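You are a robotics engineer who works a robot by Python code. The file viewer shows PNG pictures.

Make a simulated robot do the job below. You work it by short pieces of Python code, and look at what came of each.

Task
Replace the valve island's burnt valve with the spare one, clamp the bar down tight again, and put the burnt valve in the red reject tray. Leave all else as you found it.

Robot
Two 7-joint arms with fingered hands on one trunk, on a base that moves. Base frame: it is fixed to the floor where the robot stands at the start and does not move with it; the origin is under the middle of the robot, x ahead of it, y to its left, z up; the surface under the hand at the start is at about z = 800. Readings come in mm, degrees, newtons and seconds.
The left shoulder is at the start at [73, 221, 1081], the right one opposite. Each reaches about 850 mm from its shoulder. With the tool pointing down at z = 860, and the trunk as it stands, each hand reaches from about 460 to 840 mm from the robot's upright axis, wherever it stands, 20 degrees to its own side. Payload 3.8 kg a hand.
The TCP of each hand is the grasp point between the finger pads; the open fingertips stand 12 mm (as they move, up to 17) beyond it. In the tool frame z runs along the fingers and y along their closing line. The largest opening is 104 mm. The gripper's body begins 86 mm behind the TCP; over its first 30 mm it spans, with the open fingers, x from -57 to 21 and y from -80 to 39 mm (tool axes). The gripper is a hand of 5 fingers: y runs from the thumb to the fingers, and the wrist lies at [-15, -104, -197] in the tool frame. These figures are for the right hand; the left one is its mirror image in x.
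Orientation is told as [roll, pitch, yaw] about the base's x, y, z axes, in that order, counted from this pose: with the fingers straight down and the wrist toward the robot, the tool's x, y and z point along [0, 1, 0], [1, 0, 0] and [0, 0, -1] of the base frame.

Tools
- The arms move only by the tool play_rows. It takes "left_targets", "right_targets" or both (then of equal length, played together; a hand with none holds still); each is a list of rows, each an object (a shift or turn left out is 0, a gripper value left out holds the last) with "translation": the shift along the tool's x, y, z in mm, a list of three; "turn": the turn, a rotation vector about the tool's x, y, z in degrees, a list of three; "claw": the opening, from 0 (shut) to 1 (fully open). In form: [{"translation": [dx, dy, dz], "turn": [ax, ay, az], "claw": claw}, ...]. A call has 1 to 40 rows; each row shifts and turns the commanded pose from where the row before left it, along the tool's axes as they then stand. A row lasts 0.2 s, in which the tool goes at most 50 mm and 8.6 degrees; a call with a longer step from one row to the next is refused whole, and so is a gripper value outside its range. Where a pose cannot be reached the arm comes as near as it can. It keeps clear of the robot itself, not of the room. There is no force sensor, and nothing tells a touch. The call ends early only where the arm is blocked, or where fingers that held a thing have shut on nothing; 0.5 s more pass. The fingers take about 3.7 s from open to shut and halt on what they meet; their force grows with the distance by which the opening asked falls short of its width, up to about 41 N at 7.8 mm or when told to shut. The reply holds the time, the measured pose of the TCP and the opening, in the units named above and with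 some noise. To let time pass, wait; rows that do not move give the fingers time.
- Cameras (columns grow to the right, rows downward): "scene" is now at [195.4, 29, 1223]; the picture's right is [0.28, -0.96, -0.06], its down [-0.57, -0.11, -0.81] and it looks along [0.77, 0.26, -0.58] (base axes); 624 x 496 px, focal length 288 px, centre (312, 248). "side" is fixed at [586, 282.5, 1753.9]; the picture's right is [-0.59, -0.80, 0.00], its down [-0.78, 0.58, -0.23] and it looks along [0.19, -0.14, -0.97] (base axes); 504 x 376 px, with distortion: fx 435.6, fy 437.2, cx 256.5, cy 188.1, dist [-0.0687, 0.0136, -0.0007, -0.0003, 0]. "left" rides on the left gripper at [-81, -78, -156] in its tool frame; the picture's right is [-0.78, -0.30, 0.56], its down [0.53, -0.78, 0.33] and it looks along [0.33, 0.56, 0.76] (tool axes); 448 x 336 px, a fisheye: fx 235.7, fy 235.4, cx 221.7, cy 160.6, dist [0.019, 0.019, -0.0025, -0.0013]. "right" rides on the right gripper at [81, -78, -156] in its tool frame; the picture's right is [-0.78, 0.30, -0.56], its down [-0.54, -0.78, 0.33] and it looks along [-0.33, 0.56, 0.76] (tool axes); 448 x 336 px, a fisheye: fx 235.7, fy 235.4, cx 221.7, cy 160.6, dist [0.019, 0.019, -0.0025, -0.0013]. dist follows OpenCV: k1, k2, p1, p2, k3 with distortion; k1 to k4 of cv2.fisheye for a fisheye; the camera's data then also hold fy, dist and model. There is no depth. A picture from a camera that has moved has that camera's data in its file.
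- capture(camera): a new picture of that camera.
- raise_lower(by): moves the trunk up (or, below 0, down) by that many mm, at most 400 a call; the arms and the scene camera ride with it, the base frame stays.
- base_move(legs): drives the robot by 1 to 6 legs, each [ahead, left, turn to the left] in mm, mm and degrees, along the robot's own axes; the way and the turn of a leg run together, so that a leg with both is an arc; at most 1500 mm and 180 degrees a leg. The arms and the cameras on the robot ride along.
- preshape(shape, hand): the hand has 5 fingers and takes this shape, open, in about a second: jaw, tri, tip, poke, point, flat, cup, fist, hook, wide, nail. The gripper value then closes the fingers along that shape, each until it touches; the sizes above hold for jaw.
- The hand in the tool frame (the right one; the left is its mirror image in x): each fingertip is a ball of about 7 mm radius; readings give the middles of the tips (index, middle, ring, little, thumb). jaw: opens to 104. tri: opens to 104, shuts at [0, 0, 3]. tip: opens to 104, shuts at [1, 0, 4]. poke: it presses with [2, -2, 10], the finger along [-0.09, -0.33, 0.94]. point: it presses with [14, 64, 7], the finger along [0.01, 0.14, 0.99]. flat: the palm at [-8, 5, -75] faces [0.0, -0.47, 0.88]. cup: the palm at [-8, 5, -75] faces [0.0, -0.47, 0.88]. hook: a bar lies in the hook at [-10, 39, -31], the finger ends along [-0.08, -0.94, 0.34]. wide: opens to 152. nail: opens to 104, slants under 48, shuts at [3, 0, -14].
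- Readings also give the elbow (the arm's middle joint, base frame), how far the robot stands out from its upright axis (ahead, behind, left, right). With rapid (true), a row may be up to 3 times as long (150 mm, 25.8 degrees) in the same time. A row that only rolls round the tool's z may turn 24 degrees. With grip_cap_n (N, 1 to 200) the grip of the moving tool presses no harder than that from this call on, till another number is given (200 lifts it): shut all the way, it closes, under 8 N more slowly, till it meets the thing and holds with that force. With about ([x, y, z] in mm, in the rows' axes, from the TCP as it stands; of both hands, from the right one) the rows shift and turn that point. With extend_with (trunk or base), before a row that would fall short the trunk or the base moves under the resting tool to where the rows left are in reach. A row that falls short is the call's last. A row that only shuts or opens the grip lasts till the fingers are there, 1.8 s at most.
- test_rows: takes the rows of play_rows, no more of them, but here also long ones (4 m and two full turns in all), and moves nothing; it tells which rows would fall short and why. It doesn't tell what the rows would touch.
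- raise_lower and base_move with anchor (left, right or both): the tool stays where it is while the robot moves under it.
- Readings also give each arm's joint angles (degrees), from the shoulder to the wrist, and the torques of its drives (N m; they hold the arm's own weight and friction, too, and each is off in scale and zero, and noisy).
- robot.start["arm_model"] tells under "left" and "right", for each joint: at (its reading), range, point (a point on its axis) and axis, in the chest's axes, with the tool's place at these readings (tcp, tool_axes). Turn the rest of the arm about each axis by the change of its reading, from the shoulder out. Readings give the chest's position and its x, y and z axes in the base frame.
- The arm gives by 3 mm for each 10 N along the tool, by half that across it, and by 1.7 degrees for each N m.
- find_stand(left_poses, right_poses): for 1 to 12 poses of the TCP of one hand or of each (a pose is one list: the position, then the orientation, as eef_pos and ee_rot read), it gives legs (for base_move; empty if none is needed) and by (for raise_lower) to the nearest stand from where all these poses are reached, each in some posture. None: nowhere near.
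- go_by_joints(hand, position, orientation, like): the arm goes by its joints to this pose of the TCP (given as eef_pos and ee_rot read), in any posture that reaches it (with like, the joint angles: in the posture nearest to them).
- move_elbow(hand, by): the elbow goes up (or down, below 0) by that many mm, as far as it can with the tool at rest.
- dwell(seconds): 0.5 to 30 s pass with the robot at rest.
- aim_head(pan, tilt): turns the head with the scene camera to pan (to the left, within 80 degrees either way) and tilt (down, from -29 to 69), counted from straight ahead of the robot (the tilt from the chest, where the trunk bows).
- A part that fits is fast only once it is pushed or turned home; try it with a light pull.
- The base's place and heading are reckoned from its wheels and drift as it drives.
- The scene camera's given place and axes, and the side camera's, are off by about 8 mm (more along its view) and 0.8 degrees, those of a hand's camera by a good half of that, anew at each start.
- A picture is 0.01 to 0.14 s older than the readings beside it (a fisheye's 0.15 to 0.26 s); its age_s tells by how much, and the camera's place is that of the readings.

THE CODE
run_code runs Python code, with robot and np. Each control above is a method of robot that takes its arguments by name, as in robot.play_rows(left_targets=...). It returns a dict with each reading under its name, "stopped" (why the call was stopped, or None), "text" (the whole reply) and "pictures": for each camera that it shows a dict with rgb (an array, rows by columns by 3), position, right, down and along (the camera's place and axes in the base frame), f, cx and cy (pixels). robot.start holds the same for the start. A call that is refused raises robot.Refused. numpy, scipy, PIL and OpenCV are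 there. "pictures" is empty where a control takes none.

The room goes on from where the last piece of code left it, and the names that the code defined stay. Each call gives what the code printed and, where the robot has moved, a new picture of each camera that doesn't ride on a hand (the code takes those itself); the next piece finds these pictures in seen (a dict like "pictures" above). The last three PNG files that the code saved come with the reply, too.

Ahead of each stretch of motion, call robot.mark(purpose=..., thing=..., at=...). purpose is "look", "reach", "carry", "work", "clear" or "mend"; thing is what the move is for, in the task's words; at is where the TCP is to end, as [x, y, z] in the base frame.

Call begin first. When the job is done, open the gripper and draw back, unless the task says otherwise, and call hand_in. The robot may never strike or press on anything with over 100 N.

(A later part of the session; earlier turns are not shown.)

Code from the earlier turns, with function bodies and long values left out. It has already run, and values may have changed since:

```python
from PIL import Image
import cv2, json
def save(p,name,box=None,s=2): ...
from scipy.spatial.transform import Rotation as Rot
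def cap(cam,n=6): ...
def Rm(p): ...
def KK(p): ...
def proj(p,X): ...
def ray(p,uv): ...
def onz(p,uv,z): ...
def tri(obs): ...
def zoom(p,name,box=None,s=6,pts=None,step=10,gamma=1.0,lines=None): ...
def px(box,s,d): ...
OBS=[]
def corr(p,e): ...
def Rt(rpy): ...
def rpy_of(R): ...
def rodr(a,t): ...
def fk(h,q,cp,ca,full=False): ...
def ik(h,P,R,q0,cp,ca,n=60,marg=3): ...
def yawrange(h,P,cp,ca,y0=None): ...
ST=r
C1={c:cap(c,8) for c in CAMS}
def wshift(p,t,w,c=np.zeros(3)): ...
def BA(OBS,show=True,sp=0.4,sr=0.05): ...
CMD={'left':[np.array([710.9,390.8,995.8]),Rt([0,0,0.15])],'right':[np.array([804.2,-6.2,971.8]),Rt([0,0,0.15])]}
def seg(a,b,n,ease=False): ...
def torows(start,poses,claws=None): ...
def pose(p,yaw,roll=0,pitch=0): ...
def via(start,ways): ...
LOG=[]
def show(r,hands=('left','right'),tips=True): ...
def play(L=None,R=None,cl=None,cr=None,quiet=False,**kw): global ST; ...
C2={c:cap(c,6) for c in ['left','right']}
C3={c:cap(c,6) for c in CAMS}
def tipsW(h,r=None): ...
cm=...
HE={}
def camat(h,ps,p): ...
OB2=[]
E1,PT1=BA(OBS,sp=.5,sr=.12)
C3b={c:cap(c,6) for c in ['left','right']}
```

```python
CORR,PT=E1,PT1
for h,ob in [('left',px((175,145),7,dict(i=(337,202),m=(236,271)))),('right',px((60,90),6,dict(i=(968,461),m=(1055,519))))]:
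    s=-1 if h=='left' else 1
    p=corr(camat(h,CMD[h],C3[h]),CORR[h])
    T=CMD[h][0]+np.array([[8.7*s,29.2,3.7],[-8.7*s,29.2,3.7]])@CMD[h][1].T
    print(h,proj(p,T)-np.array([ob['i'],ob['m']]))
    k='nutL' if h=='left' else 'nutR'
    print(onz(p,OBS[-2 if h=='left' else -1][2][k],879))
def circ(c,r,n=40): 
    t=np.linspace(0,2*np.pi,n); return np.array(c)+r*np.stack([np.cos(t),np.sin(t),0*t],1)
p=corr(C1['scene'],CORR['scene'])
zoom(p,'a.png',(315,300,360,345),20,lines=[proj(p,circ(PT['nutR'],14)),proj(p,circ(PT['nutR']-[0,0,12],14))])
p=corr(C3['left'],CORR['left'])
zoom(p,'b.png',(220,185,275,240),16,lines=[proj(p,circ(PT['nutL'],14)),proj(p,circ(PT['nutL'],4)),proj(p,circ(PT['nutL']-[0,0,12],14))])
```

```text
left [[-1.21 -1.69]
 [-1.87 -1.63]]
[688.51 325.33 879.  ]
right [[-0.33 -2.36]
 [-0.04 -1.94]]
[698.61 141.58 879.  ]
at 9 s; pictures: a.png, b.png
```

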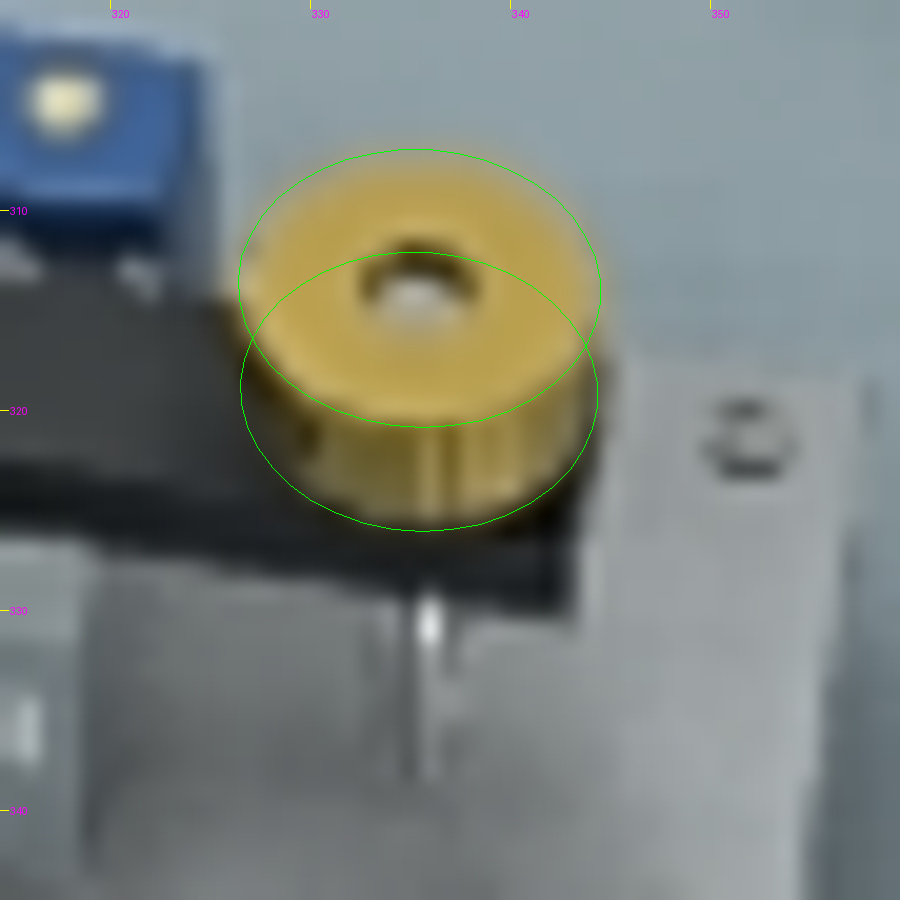

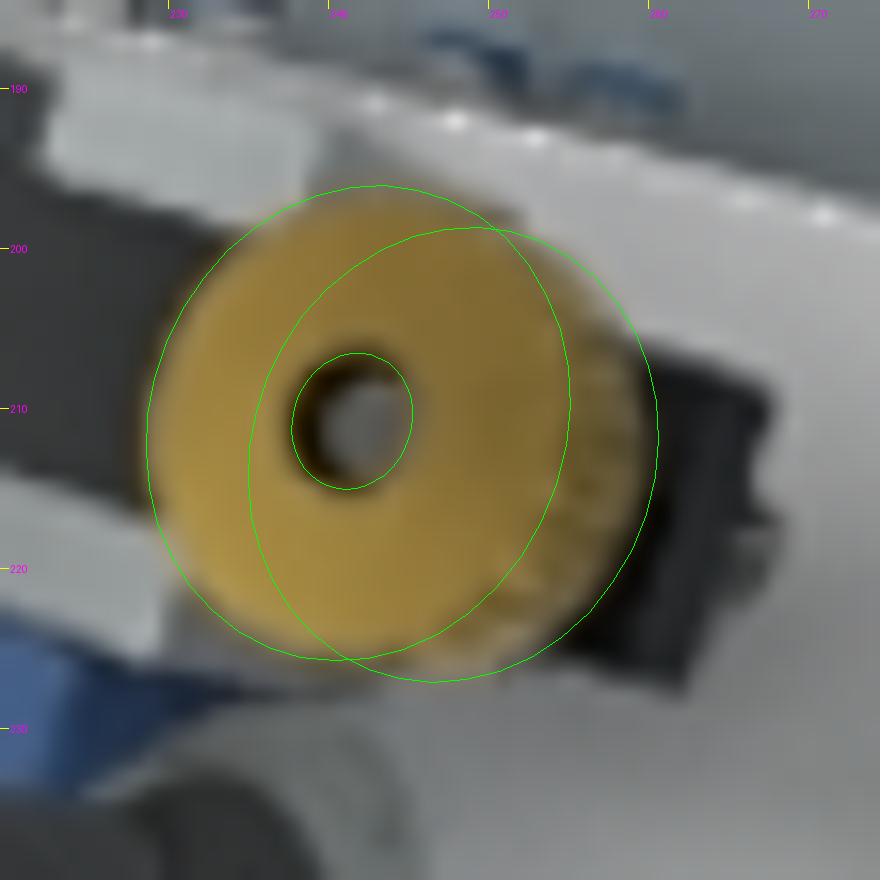

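```python
NL=np.array([688.3,325.5]);NR=np.array([698.3,141.6])
zL=zR=877.5
L=seg(CMD['left'],pose([*NL,zL],-130),4,True);R=seg(CMD['right'],pose([*NR,zR],-15),4,True)
r=play(L,R,0.38,0.38)
C4={c:cap(c,4) for c in ['left','right','scene']}
def duo(C,name,s=6,extra=None):
    zoom(C['left'],'_l.png',(180,155,285,260),s,**(extra['left'] if extra else {})); zoom(C['right'],'_r.png',(160,148,265,253),s,**(extra['right'] if extra else {}))
    a,b=Image.open('_l.png'),Image.open('_r.png'); im=Image.new('RGB',(a.width+b.width,a.height)); im.paste(a,(0,0)); im.paste(b,(a.width,0)); im.save(name)
    import os; os.remove('_l.png'); os.remove('_r.png')
duo(C4,'a.png')
zoom(C4['scene'],'b.png',(195,265,375,375),6)
```

```text
t 10.1 stopped None
left [688.8, 326.4, 877.9] [-0.4, 0.0, -129.7] err [0.5 0.9 0.4] w 37.9 elb [458.0, 492.9, 1030.4]
   tips [[-7.8, 27.7, 3.6], [8.9, 26.5, 3.2], [25.5, -7.1, -55.0], [35.4, -8.2, -61.6], [-0.1, -27.2, 3.2]] 
   q [82.8, 57.3, -62.7, 83.3, 115.2, -107.8, -98.5] tq [8.96, 3.12, 9.88, 1.39, 0.7, -0.06, 0.03]
right [697.8, 139.9, 875.9] [-0.3, 0.0, -14.9] err [-0.5 -1.7 -1.6] w 40.1 elb [578.9, -177.2, 1066.3]
   tips [[8.6, 25.4, 3.8], [-9.7, 26.5, 3.4], [-24.7, -7.5, -55.6], [-36.8, -7.8, -62.0], [0.3, -28.1, 2.8]] 
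   q [100.3, 4.9, -88.6, 97.1, 51.8, -101.6, 103.0] tq [13.66, -0.34, 7.43, 0.8, -0.8, -0.15, 0.27]
at 10 s; pictures: scene, side, a.png, b.png
```

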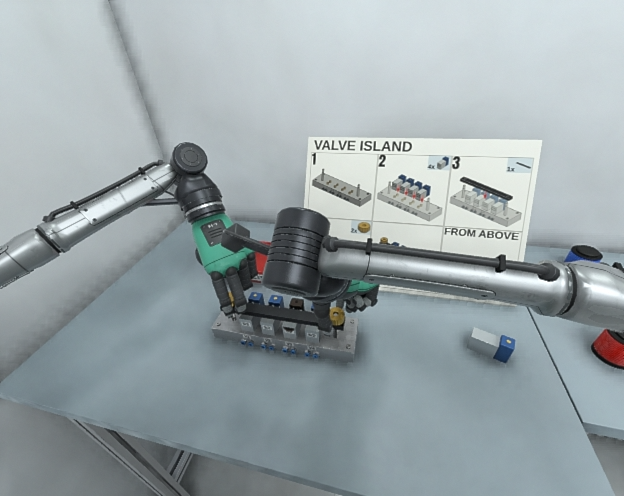

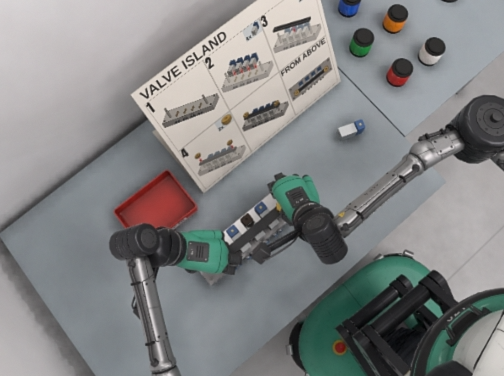

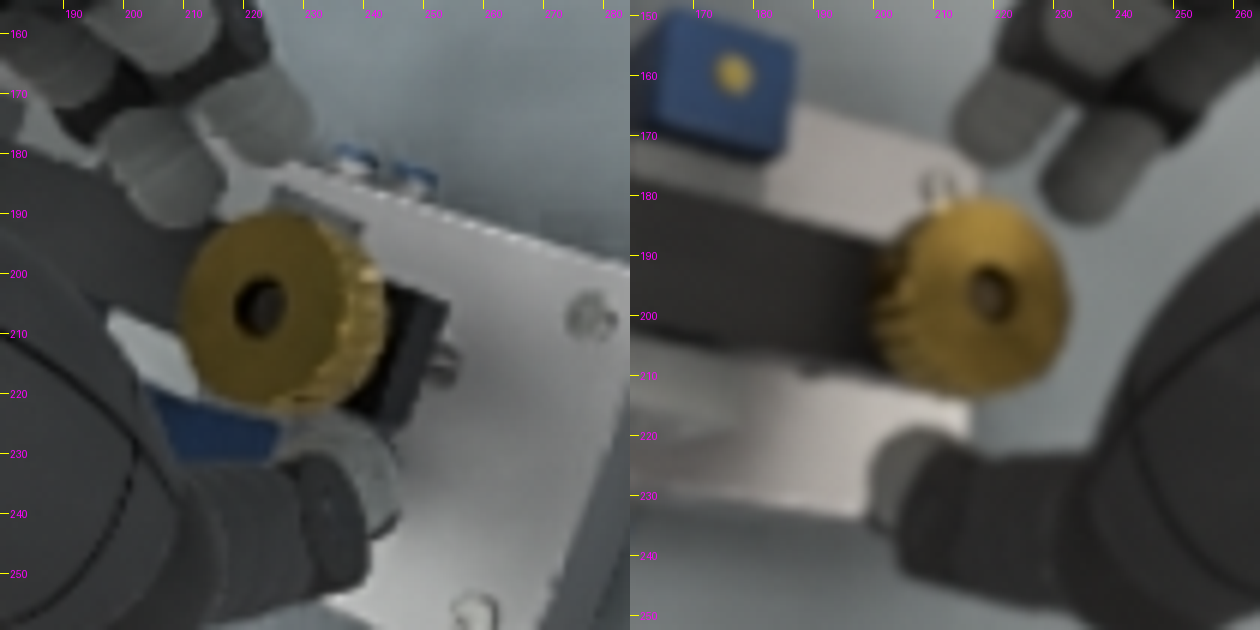

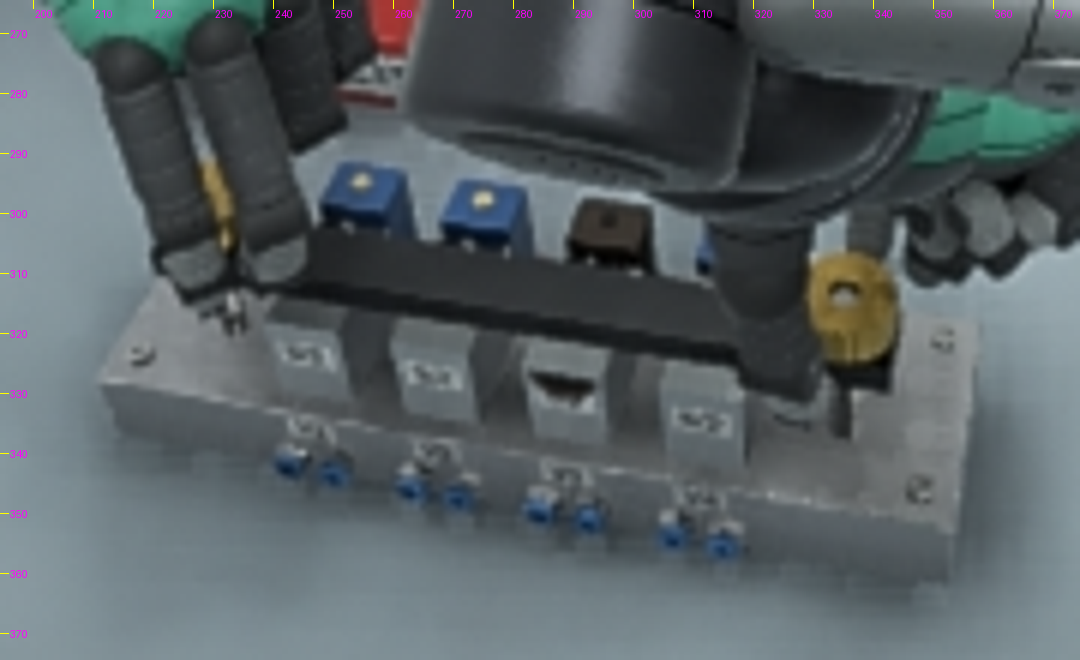

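```python
def hold(h,n=1): return [[CMD[h][0].copy(),CMD[h][1].copy()] for _ in range(n)]
r=play(hold('left'),hold('right'),0.17,0.17,grip_cap_n=35)
C5={c:cap(c,4) for c in ['left','right','scene']}
duo(C5,'a.png')
```

```text
t 11.4 stopped None
left [688.6, 324.9, 878.6] [-0.3, 0.0, -129.7] err [ 0.3 -0.6  1.1] w 17.6 elb [458.0, 492.9, 1030.4]
   tips [[-9.4, 14.7, 2.8], [3.7, 17.4, 3.4], [25.5, -6.8, -60.0], [35.5, -8.0, -65.4], [-0.2, -18.4, 2.4]] 
   q [82.8, 57.3, -62.7, 83.3, 115.2, -107.7, -98.5] tq [9.02, 3.33, 9.73, 1.99, 0.97, -0.5, 0.12]
right [696.9, 140.1, 876.0] [-0.3, 0.0, -14.8] err [-1.4 -1.5 -1.5] w 19.9 elb [576.4, -175.6, 1068.7]
   tips [[8.8, 17.8, 3.1], [-10.9, 15.1, 2.1], [-25.2, -7.2, -63.3], [-36.2, -6.5, -68.5], [0.5, -17.1, 1.8]] 
   q [100.3, 4.8, -88.6, 97.2, 51.9, -101.6, 103.0] tq [14.4, 0.3, 7.66, -0.42, -1.37, -0.21, 0.27]
at 11 s; pictures: scene, side, a.png
```

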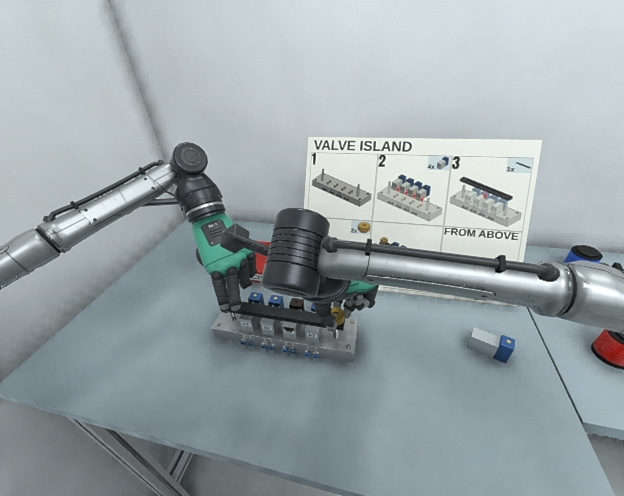

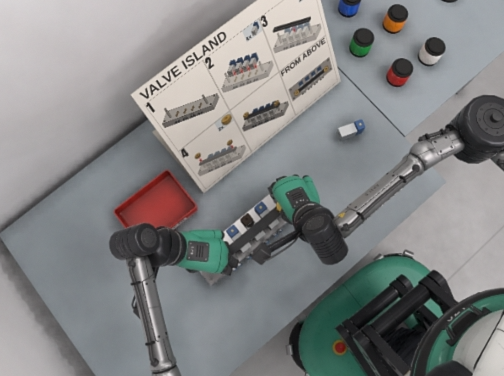

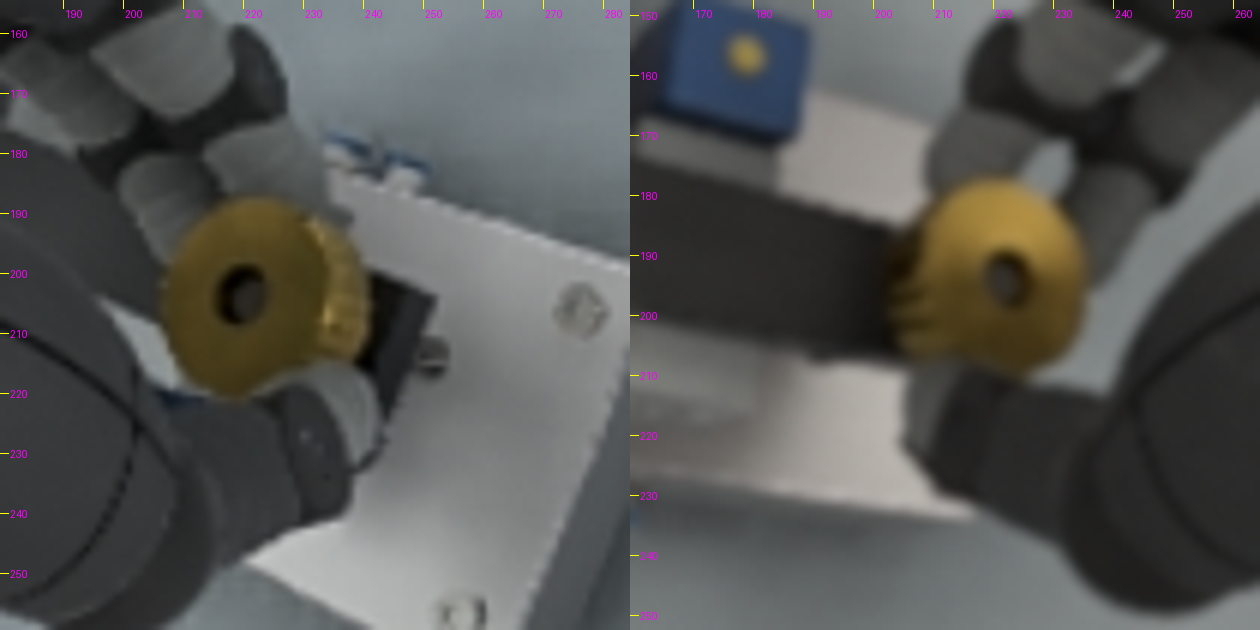

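```python
def jac(h,r):
    p,R_,pts,axs=fk(h,r[h+'_joint angles'],r['chest position'],r['chest axes'],True)
    return np.vstack([np.cross(axs,p-pts).T/1000,axs.T])
def force(h,r0,r1):
    J=jac(h,r1); d=np.array(r1[h+'_joint torques'])-np.array(r0[h+'_joint torques']); w=1/np.array([.4,.4,.25,.25,.06,.06,.06])
    A=(J[:3].T*w[:,None]); F=np.linalg.lstsq(A,d*w,rcond=None)[0]
    return -F,np.sqrt(np.diag(np.linalg.inv(A.T@A)))   # force of the world on the hand
for h in ['left','right']:
    F,sd=force(h,LOG[-2][1],LOG[-1][1]); print(h,F,sd,'tool',CMD[h][1].T@F)
def pair(p,q,name,box,s,vert=False,**kw):
    zoom(p,'_l.png',box,s,**kw); zoom(q,'_r.png',box,s,**kw)
    a,b=Image.open('_l.png'),Image.open('_r.png')
    im=Image.new('RGB',(a.width,a.height*2) if vert else (a.width*2,a.height)); im.paste(a,(0,0)); im.paste(b,(0,a.height) if vert else (a.width,0)); im.save(name)
    import os; os.remove('_l.png'); os.remove('_r.png')
pair(C4['scene'],C5['scene'],'a.png',(195,255,375,345),6,True)
pair(C4['left'],C5['left'],'b.png',(0,0,448,336),2,True,step=50)
pair(C4['right'],C5['right'],'c.png',(0,0,448,336),2,True,step=50)
```

```text
left [ 2.34  0.04 -0.86] [0.32 0.31 0.53] tool [ 1.77 -1.53  0.86]
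right [-2.78  0.29 -0.35] [0.38 0.25 0.57] tool [-0.44 -2.76  0.35]
at 11 s; pictures: a.png, b.png, c.png
```

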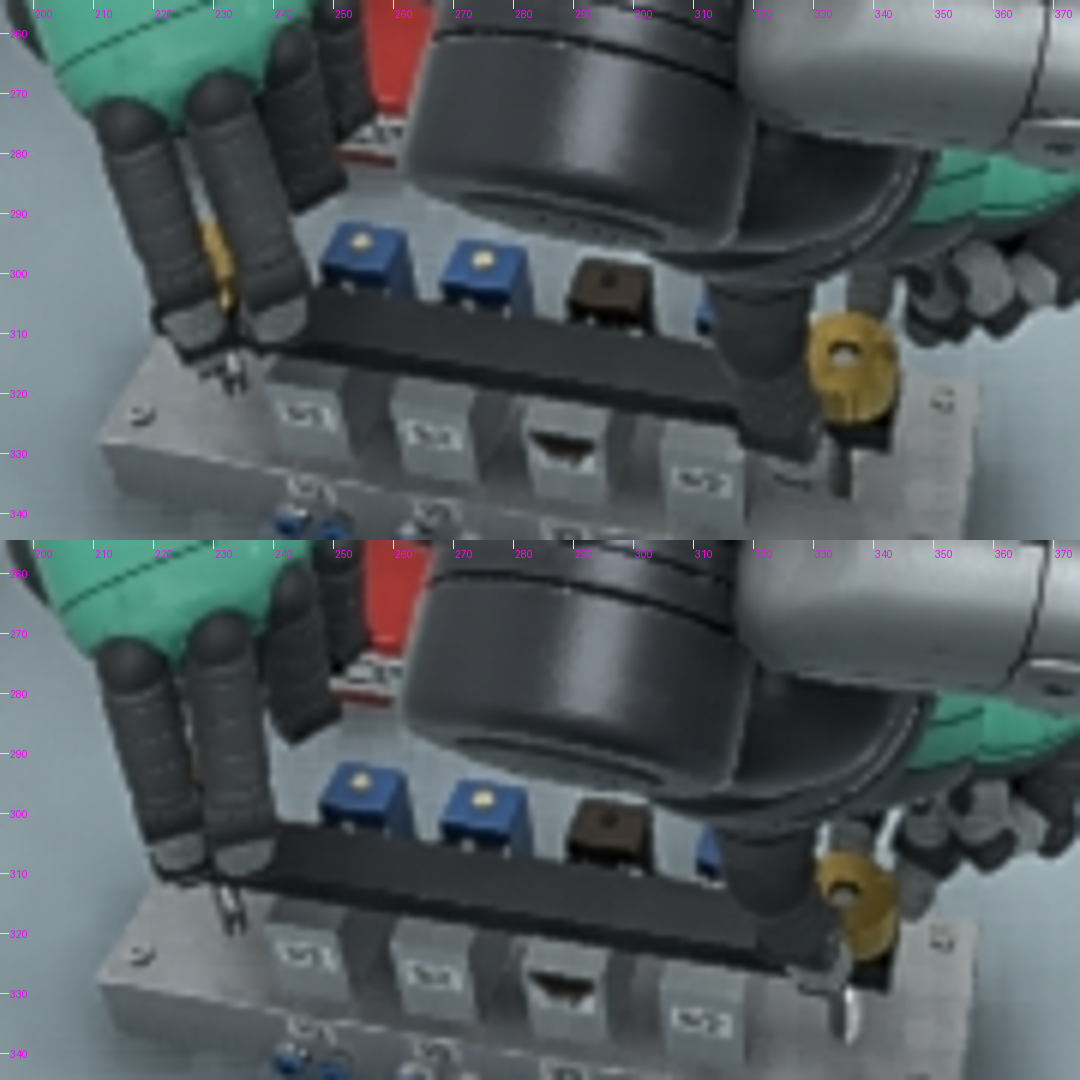

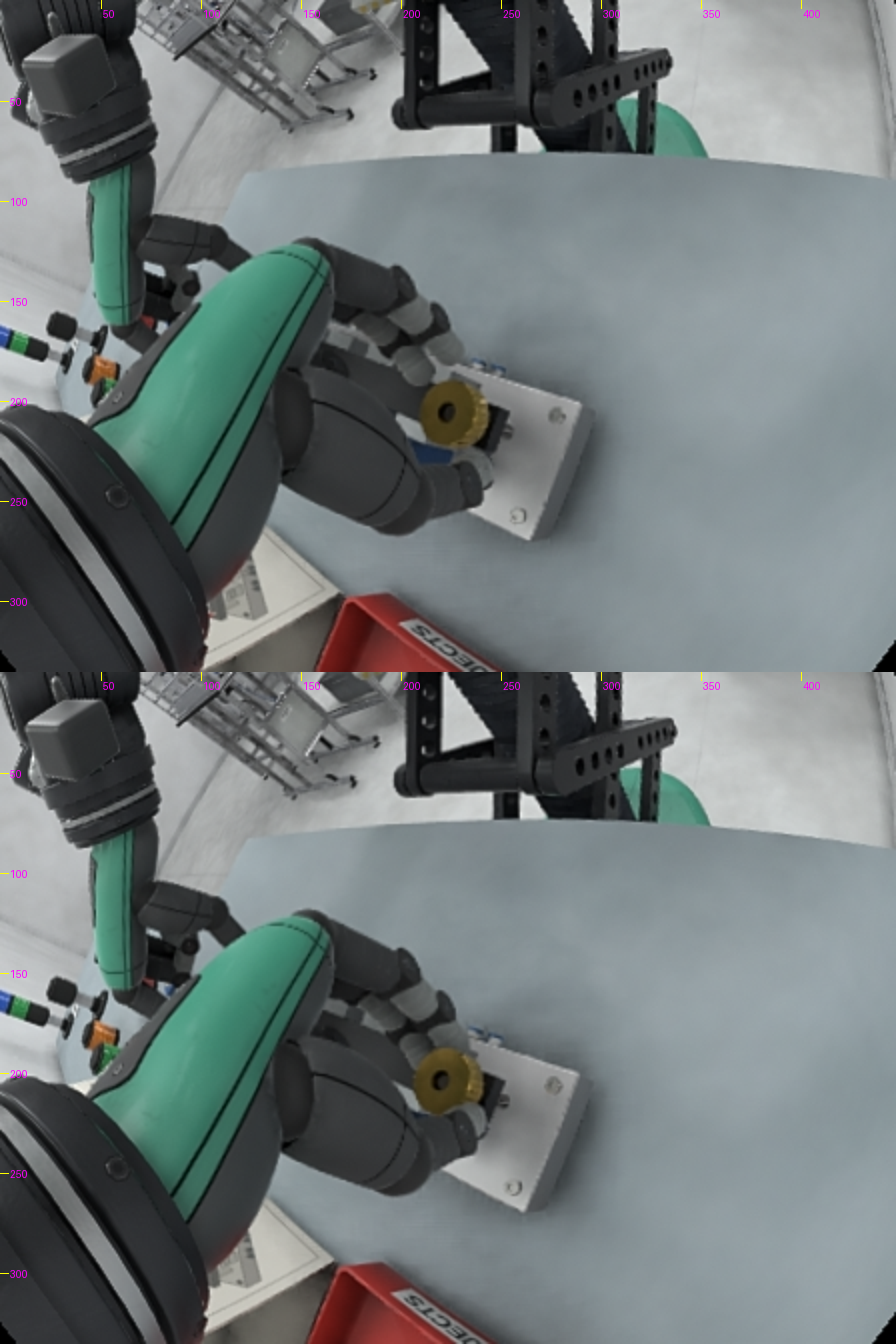

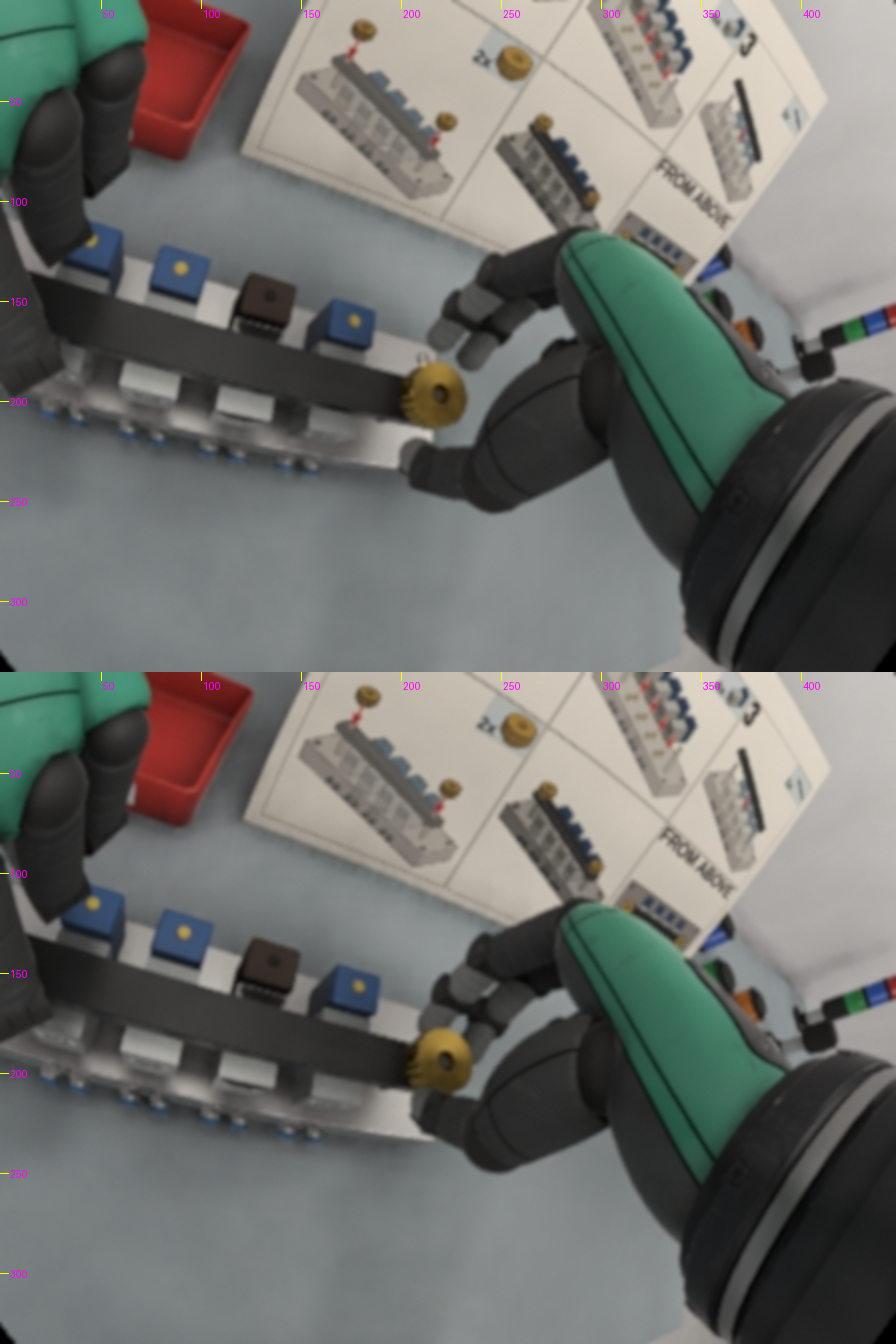

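```python
I3=[np.zeros(3),np.eye(3)]
def toolcam(h,p): return corr(camat(h,I3,p),CORR[h])
for h,uv in [('left',(180+241/6-.5,155+296/6-.5)),('right',(160+(1007-630)/6-.5,148+279/6-.5))]:
    p=toolcam(h,C5[h])
    print(h,[onz(p,uv,z) for z in (-8,-5,-2,1)])
ex={}
for h in ['left','right']:
    p=toolcam(h,C5[h]); T=np.array(ST[h+'_fingertips'])[[0,1,4]]; c=proj(p,T); t=np.linspace(0,6.29,30)
    ex[h]=dict(pts=c,lines=[ci+7*235.6/np.linalg.norm(Ti-p['position'])*np.stack([np.cos(t),np.sin(t)],1) for ci,Ti in zip(c,T)])
duo(C5,'a.png',7,ex)
```

```text
left [array([-3.27, -2.72, -8.  ]), array([-1.67, -1.22, -5.  ]), array([-0.07,  0.29, -2.  ]), array([1.53, 1.8 , 1.  ])]
right [array([ 3.17, -1.92, -8.  ]), array([ 1.62, -0.28, -5.  ]), array([ 0.08,  1.36, -2.  ]), array([-1.47,  3.  ,  1.  ])]
at 11 s; pictures: a.png
```

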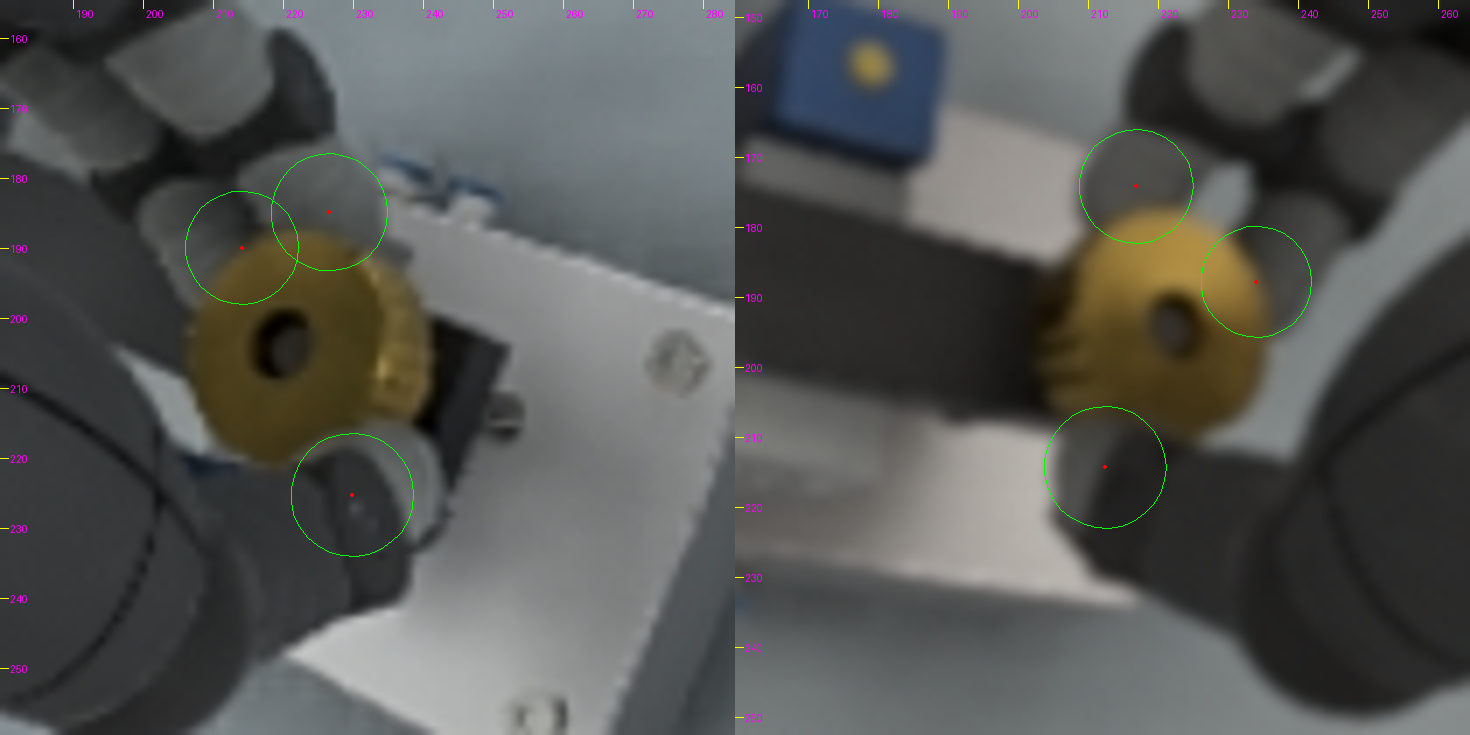

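```python
def yawof(h): return rpy_of(CMD[h][1])[2]
def spin(h,steps):
    P,R_=CMD[h];out=[]
    for a in steps:
        R_=Rot.from_euler('z',a,degrees=True).as_matrix()@R_; out.append([P.copy(),R_])
    return out
_tr=torows
def torows(start,poses,claws=None):
    rows=_tr(start,poses,claws)
    for d in rows:
        d['translation']=[round(v,4)+0. for v in d['translation']]; d['turn']=[round(v,5)+0. for v in d['turn']]
    return rows
steps=[6,12,17,20,20,20,20,20,15,10]
print(robot.test_rows(left_targets=torows(CMD['left'],spin('left',steps)),right_targets=torows(CMD['right'],spin('right',steps)))['text'])
robot.mark(purpose='work',thing='thumb nuts of the bar (unscrew)',at=[*NL,zL])
r=play(spin('left',steps),spin('right',steps))
C6={c:cap(c,4) for c in ['left','right','scene']}
duo(C6,'a.png')
pair(C6['left'],C6['right'],'b.png',(0,0,448,336),2,True,step=50)
```

```text
every row is in reach
left fingertips at the last pose, as now bent (base frame): [[706.0, 325.0, 875.0], [701.0, 338.0, 874.0], [670.0, 344.0, 938.0], [663.0, 353.0, 944.0], [672.0, 316.0, 875.0]]
right fingertips at the last pose, as now bent (base frame): [[679.0, 144.0, 874.0], [692.0, 158.0, 876.0], [719.0, 158.0, 941.0], [725.0, 167.0, 946.0], [713.0, 131.0, 876.0]]
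t 14.0 stopped None
left [688.3, 324.8, 878.9] [-0.4, -0.2, 30.2] err [ 0.  -0.7  1.4] w 20.9 elb [376.4, 533.1, 1048.0]
   tips [[-9.2, 15.3, 2.9], [9.2, 16.7, 3.1], [24.3, -5.0, -66.2], [37.0, -5.3, -71.2], [-0.3, -17.5, 2.3]] 
   q [75.5, 75.3, -62.6, 132.3, 48.6, -90.9, 83.2] tq [6.21, 4.08, 9.16, -0.3, -1.17, -0.65, -0.03]
right [700.3, 143.4, 878.9] [-0.5, -0.4, 145.1] err [2.  1.8 1.4] w 20.4 elb [575.7, -150.7, 1042.3]
   tips [[8.8, 16.7, 4.4], [-9.4, 15.5, 2.6], [-25.7, -4.4, -65.9], [-36.9, -5.3, -71.1], [-1.2, -17.9, 3.3]] 
   q [94.4, -0.4, -75.7, 54.2, 112.4, -96.1, -88.1] tq [15.7, -1.98, 5.27, 2.68, 1.18, -0.96, 0.43]
at 14 s; pictures: scene, side, a.png, b.png
```

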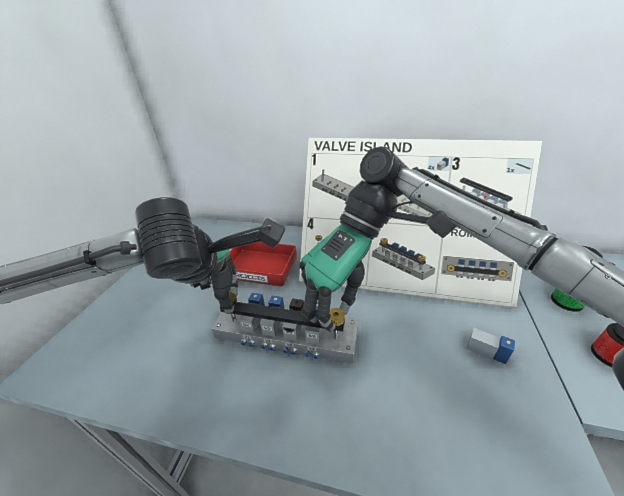

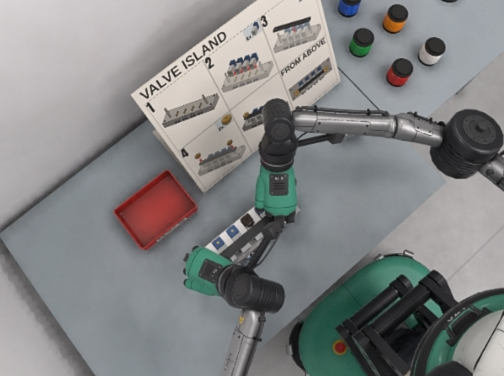

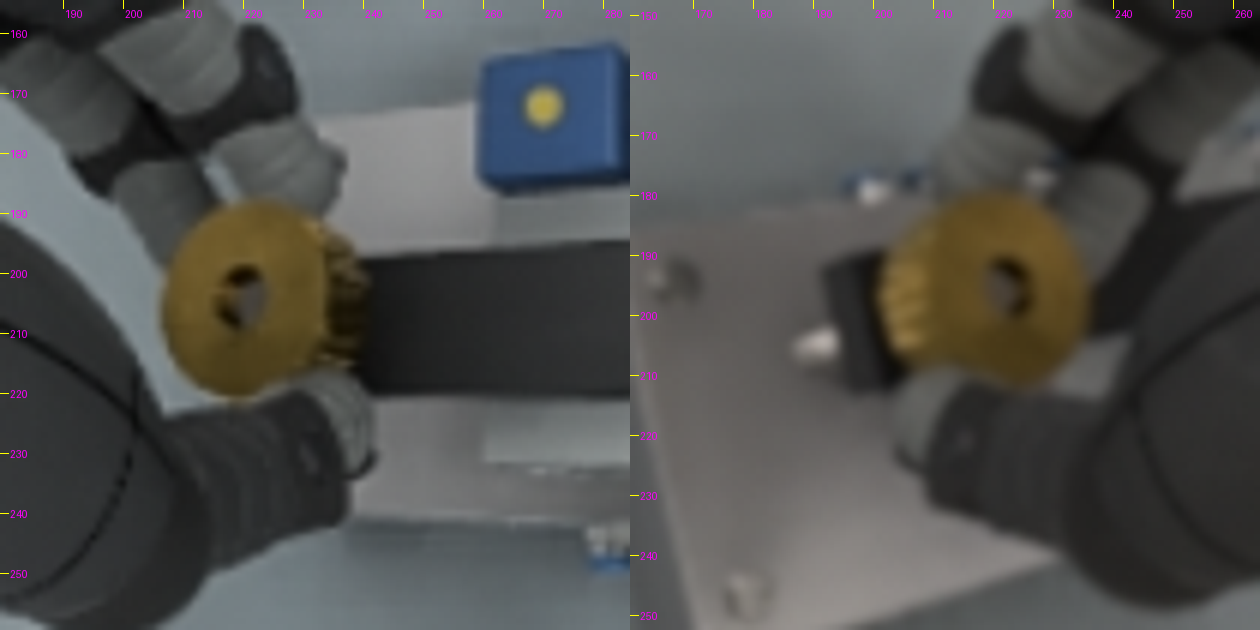

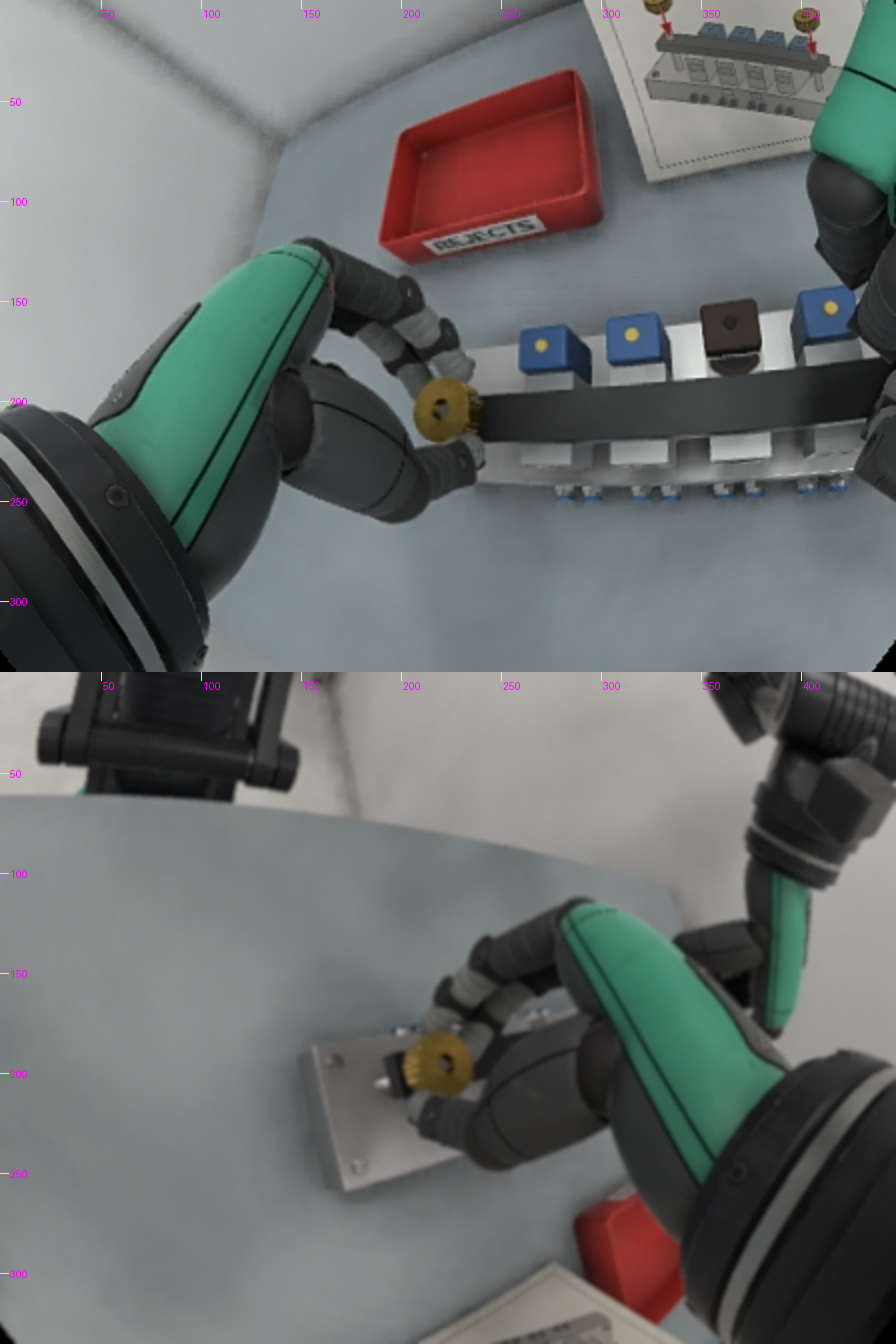

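```python
fast=[12,22,23,23,23,23,22,12]
back=[-a for a in fast]
r=play(hold('left')+spin('left',back),hold('right')+spin('right',back),0.38,0.38)
C7={c:cap(c,4) for c in ['left','right','scene']}
duo(C7,'a.png');duo(C4,'b.png')
```

```text
t 17.2 stopped None
left [687.9, 326.3, 878.2] [0.4, -0.2, -130.0] err [-0.4  0.8  0.7] w 39.1 elb [454.3, 494.1, 1029.5]
   tips [[-8.4, 27.6, 3.1], [9.0, 25.2, 4.2], [24.6, -6.9, -55.6], [37.2, -7.7, -61.9], [-0.1, -27.5, 2.9]] 
   q [81.3, 57.3, -61.1, 83.4, 114.7, -107.8, -99.0] tq [8.97, 2.23, 9.54, 1.99, 0.73, -0.27, 0.03]
right [699.1, 141.4, 878.3] [0.4, 0.0, -15.1] err [ 0.8 -0.2  0.8] w 38.7 elb [575.8, -176.9, 1068.4]
   tips [[9.3, 26.0, 3.8], [-8.7, 26.5, 4.3], [-24.7, -7.6, -55.5], [-35.4, -8.6, -62.0], [0.1, -28.3, 3.0]] 
   q [100.3, 5.0, -89.0, 97.1, 51.9, -101.0, 103.5] tq [14.1, -0.73, 7.31, 0.49, -0.78, -0.25, 0.24]
at 17 s; pictures: scene, side, a.png, b.png
```

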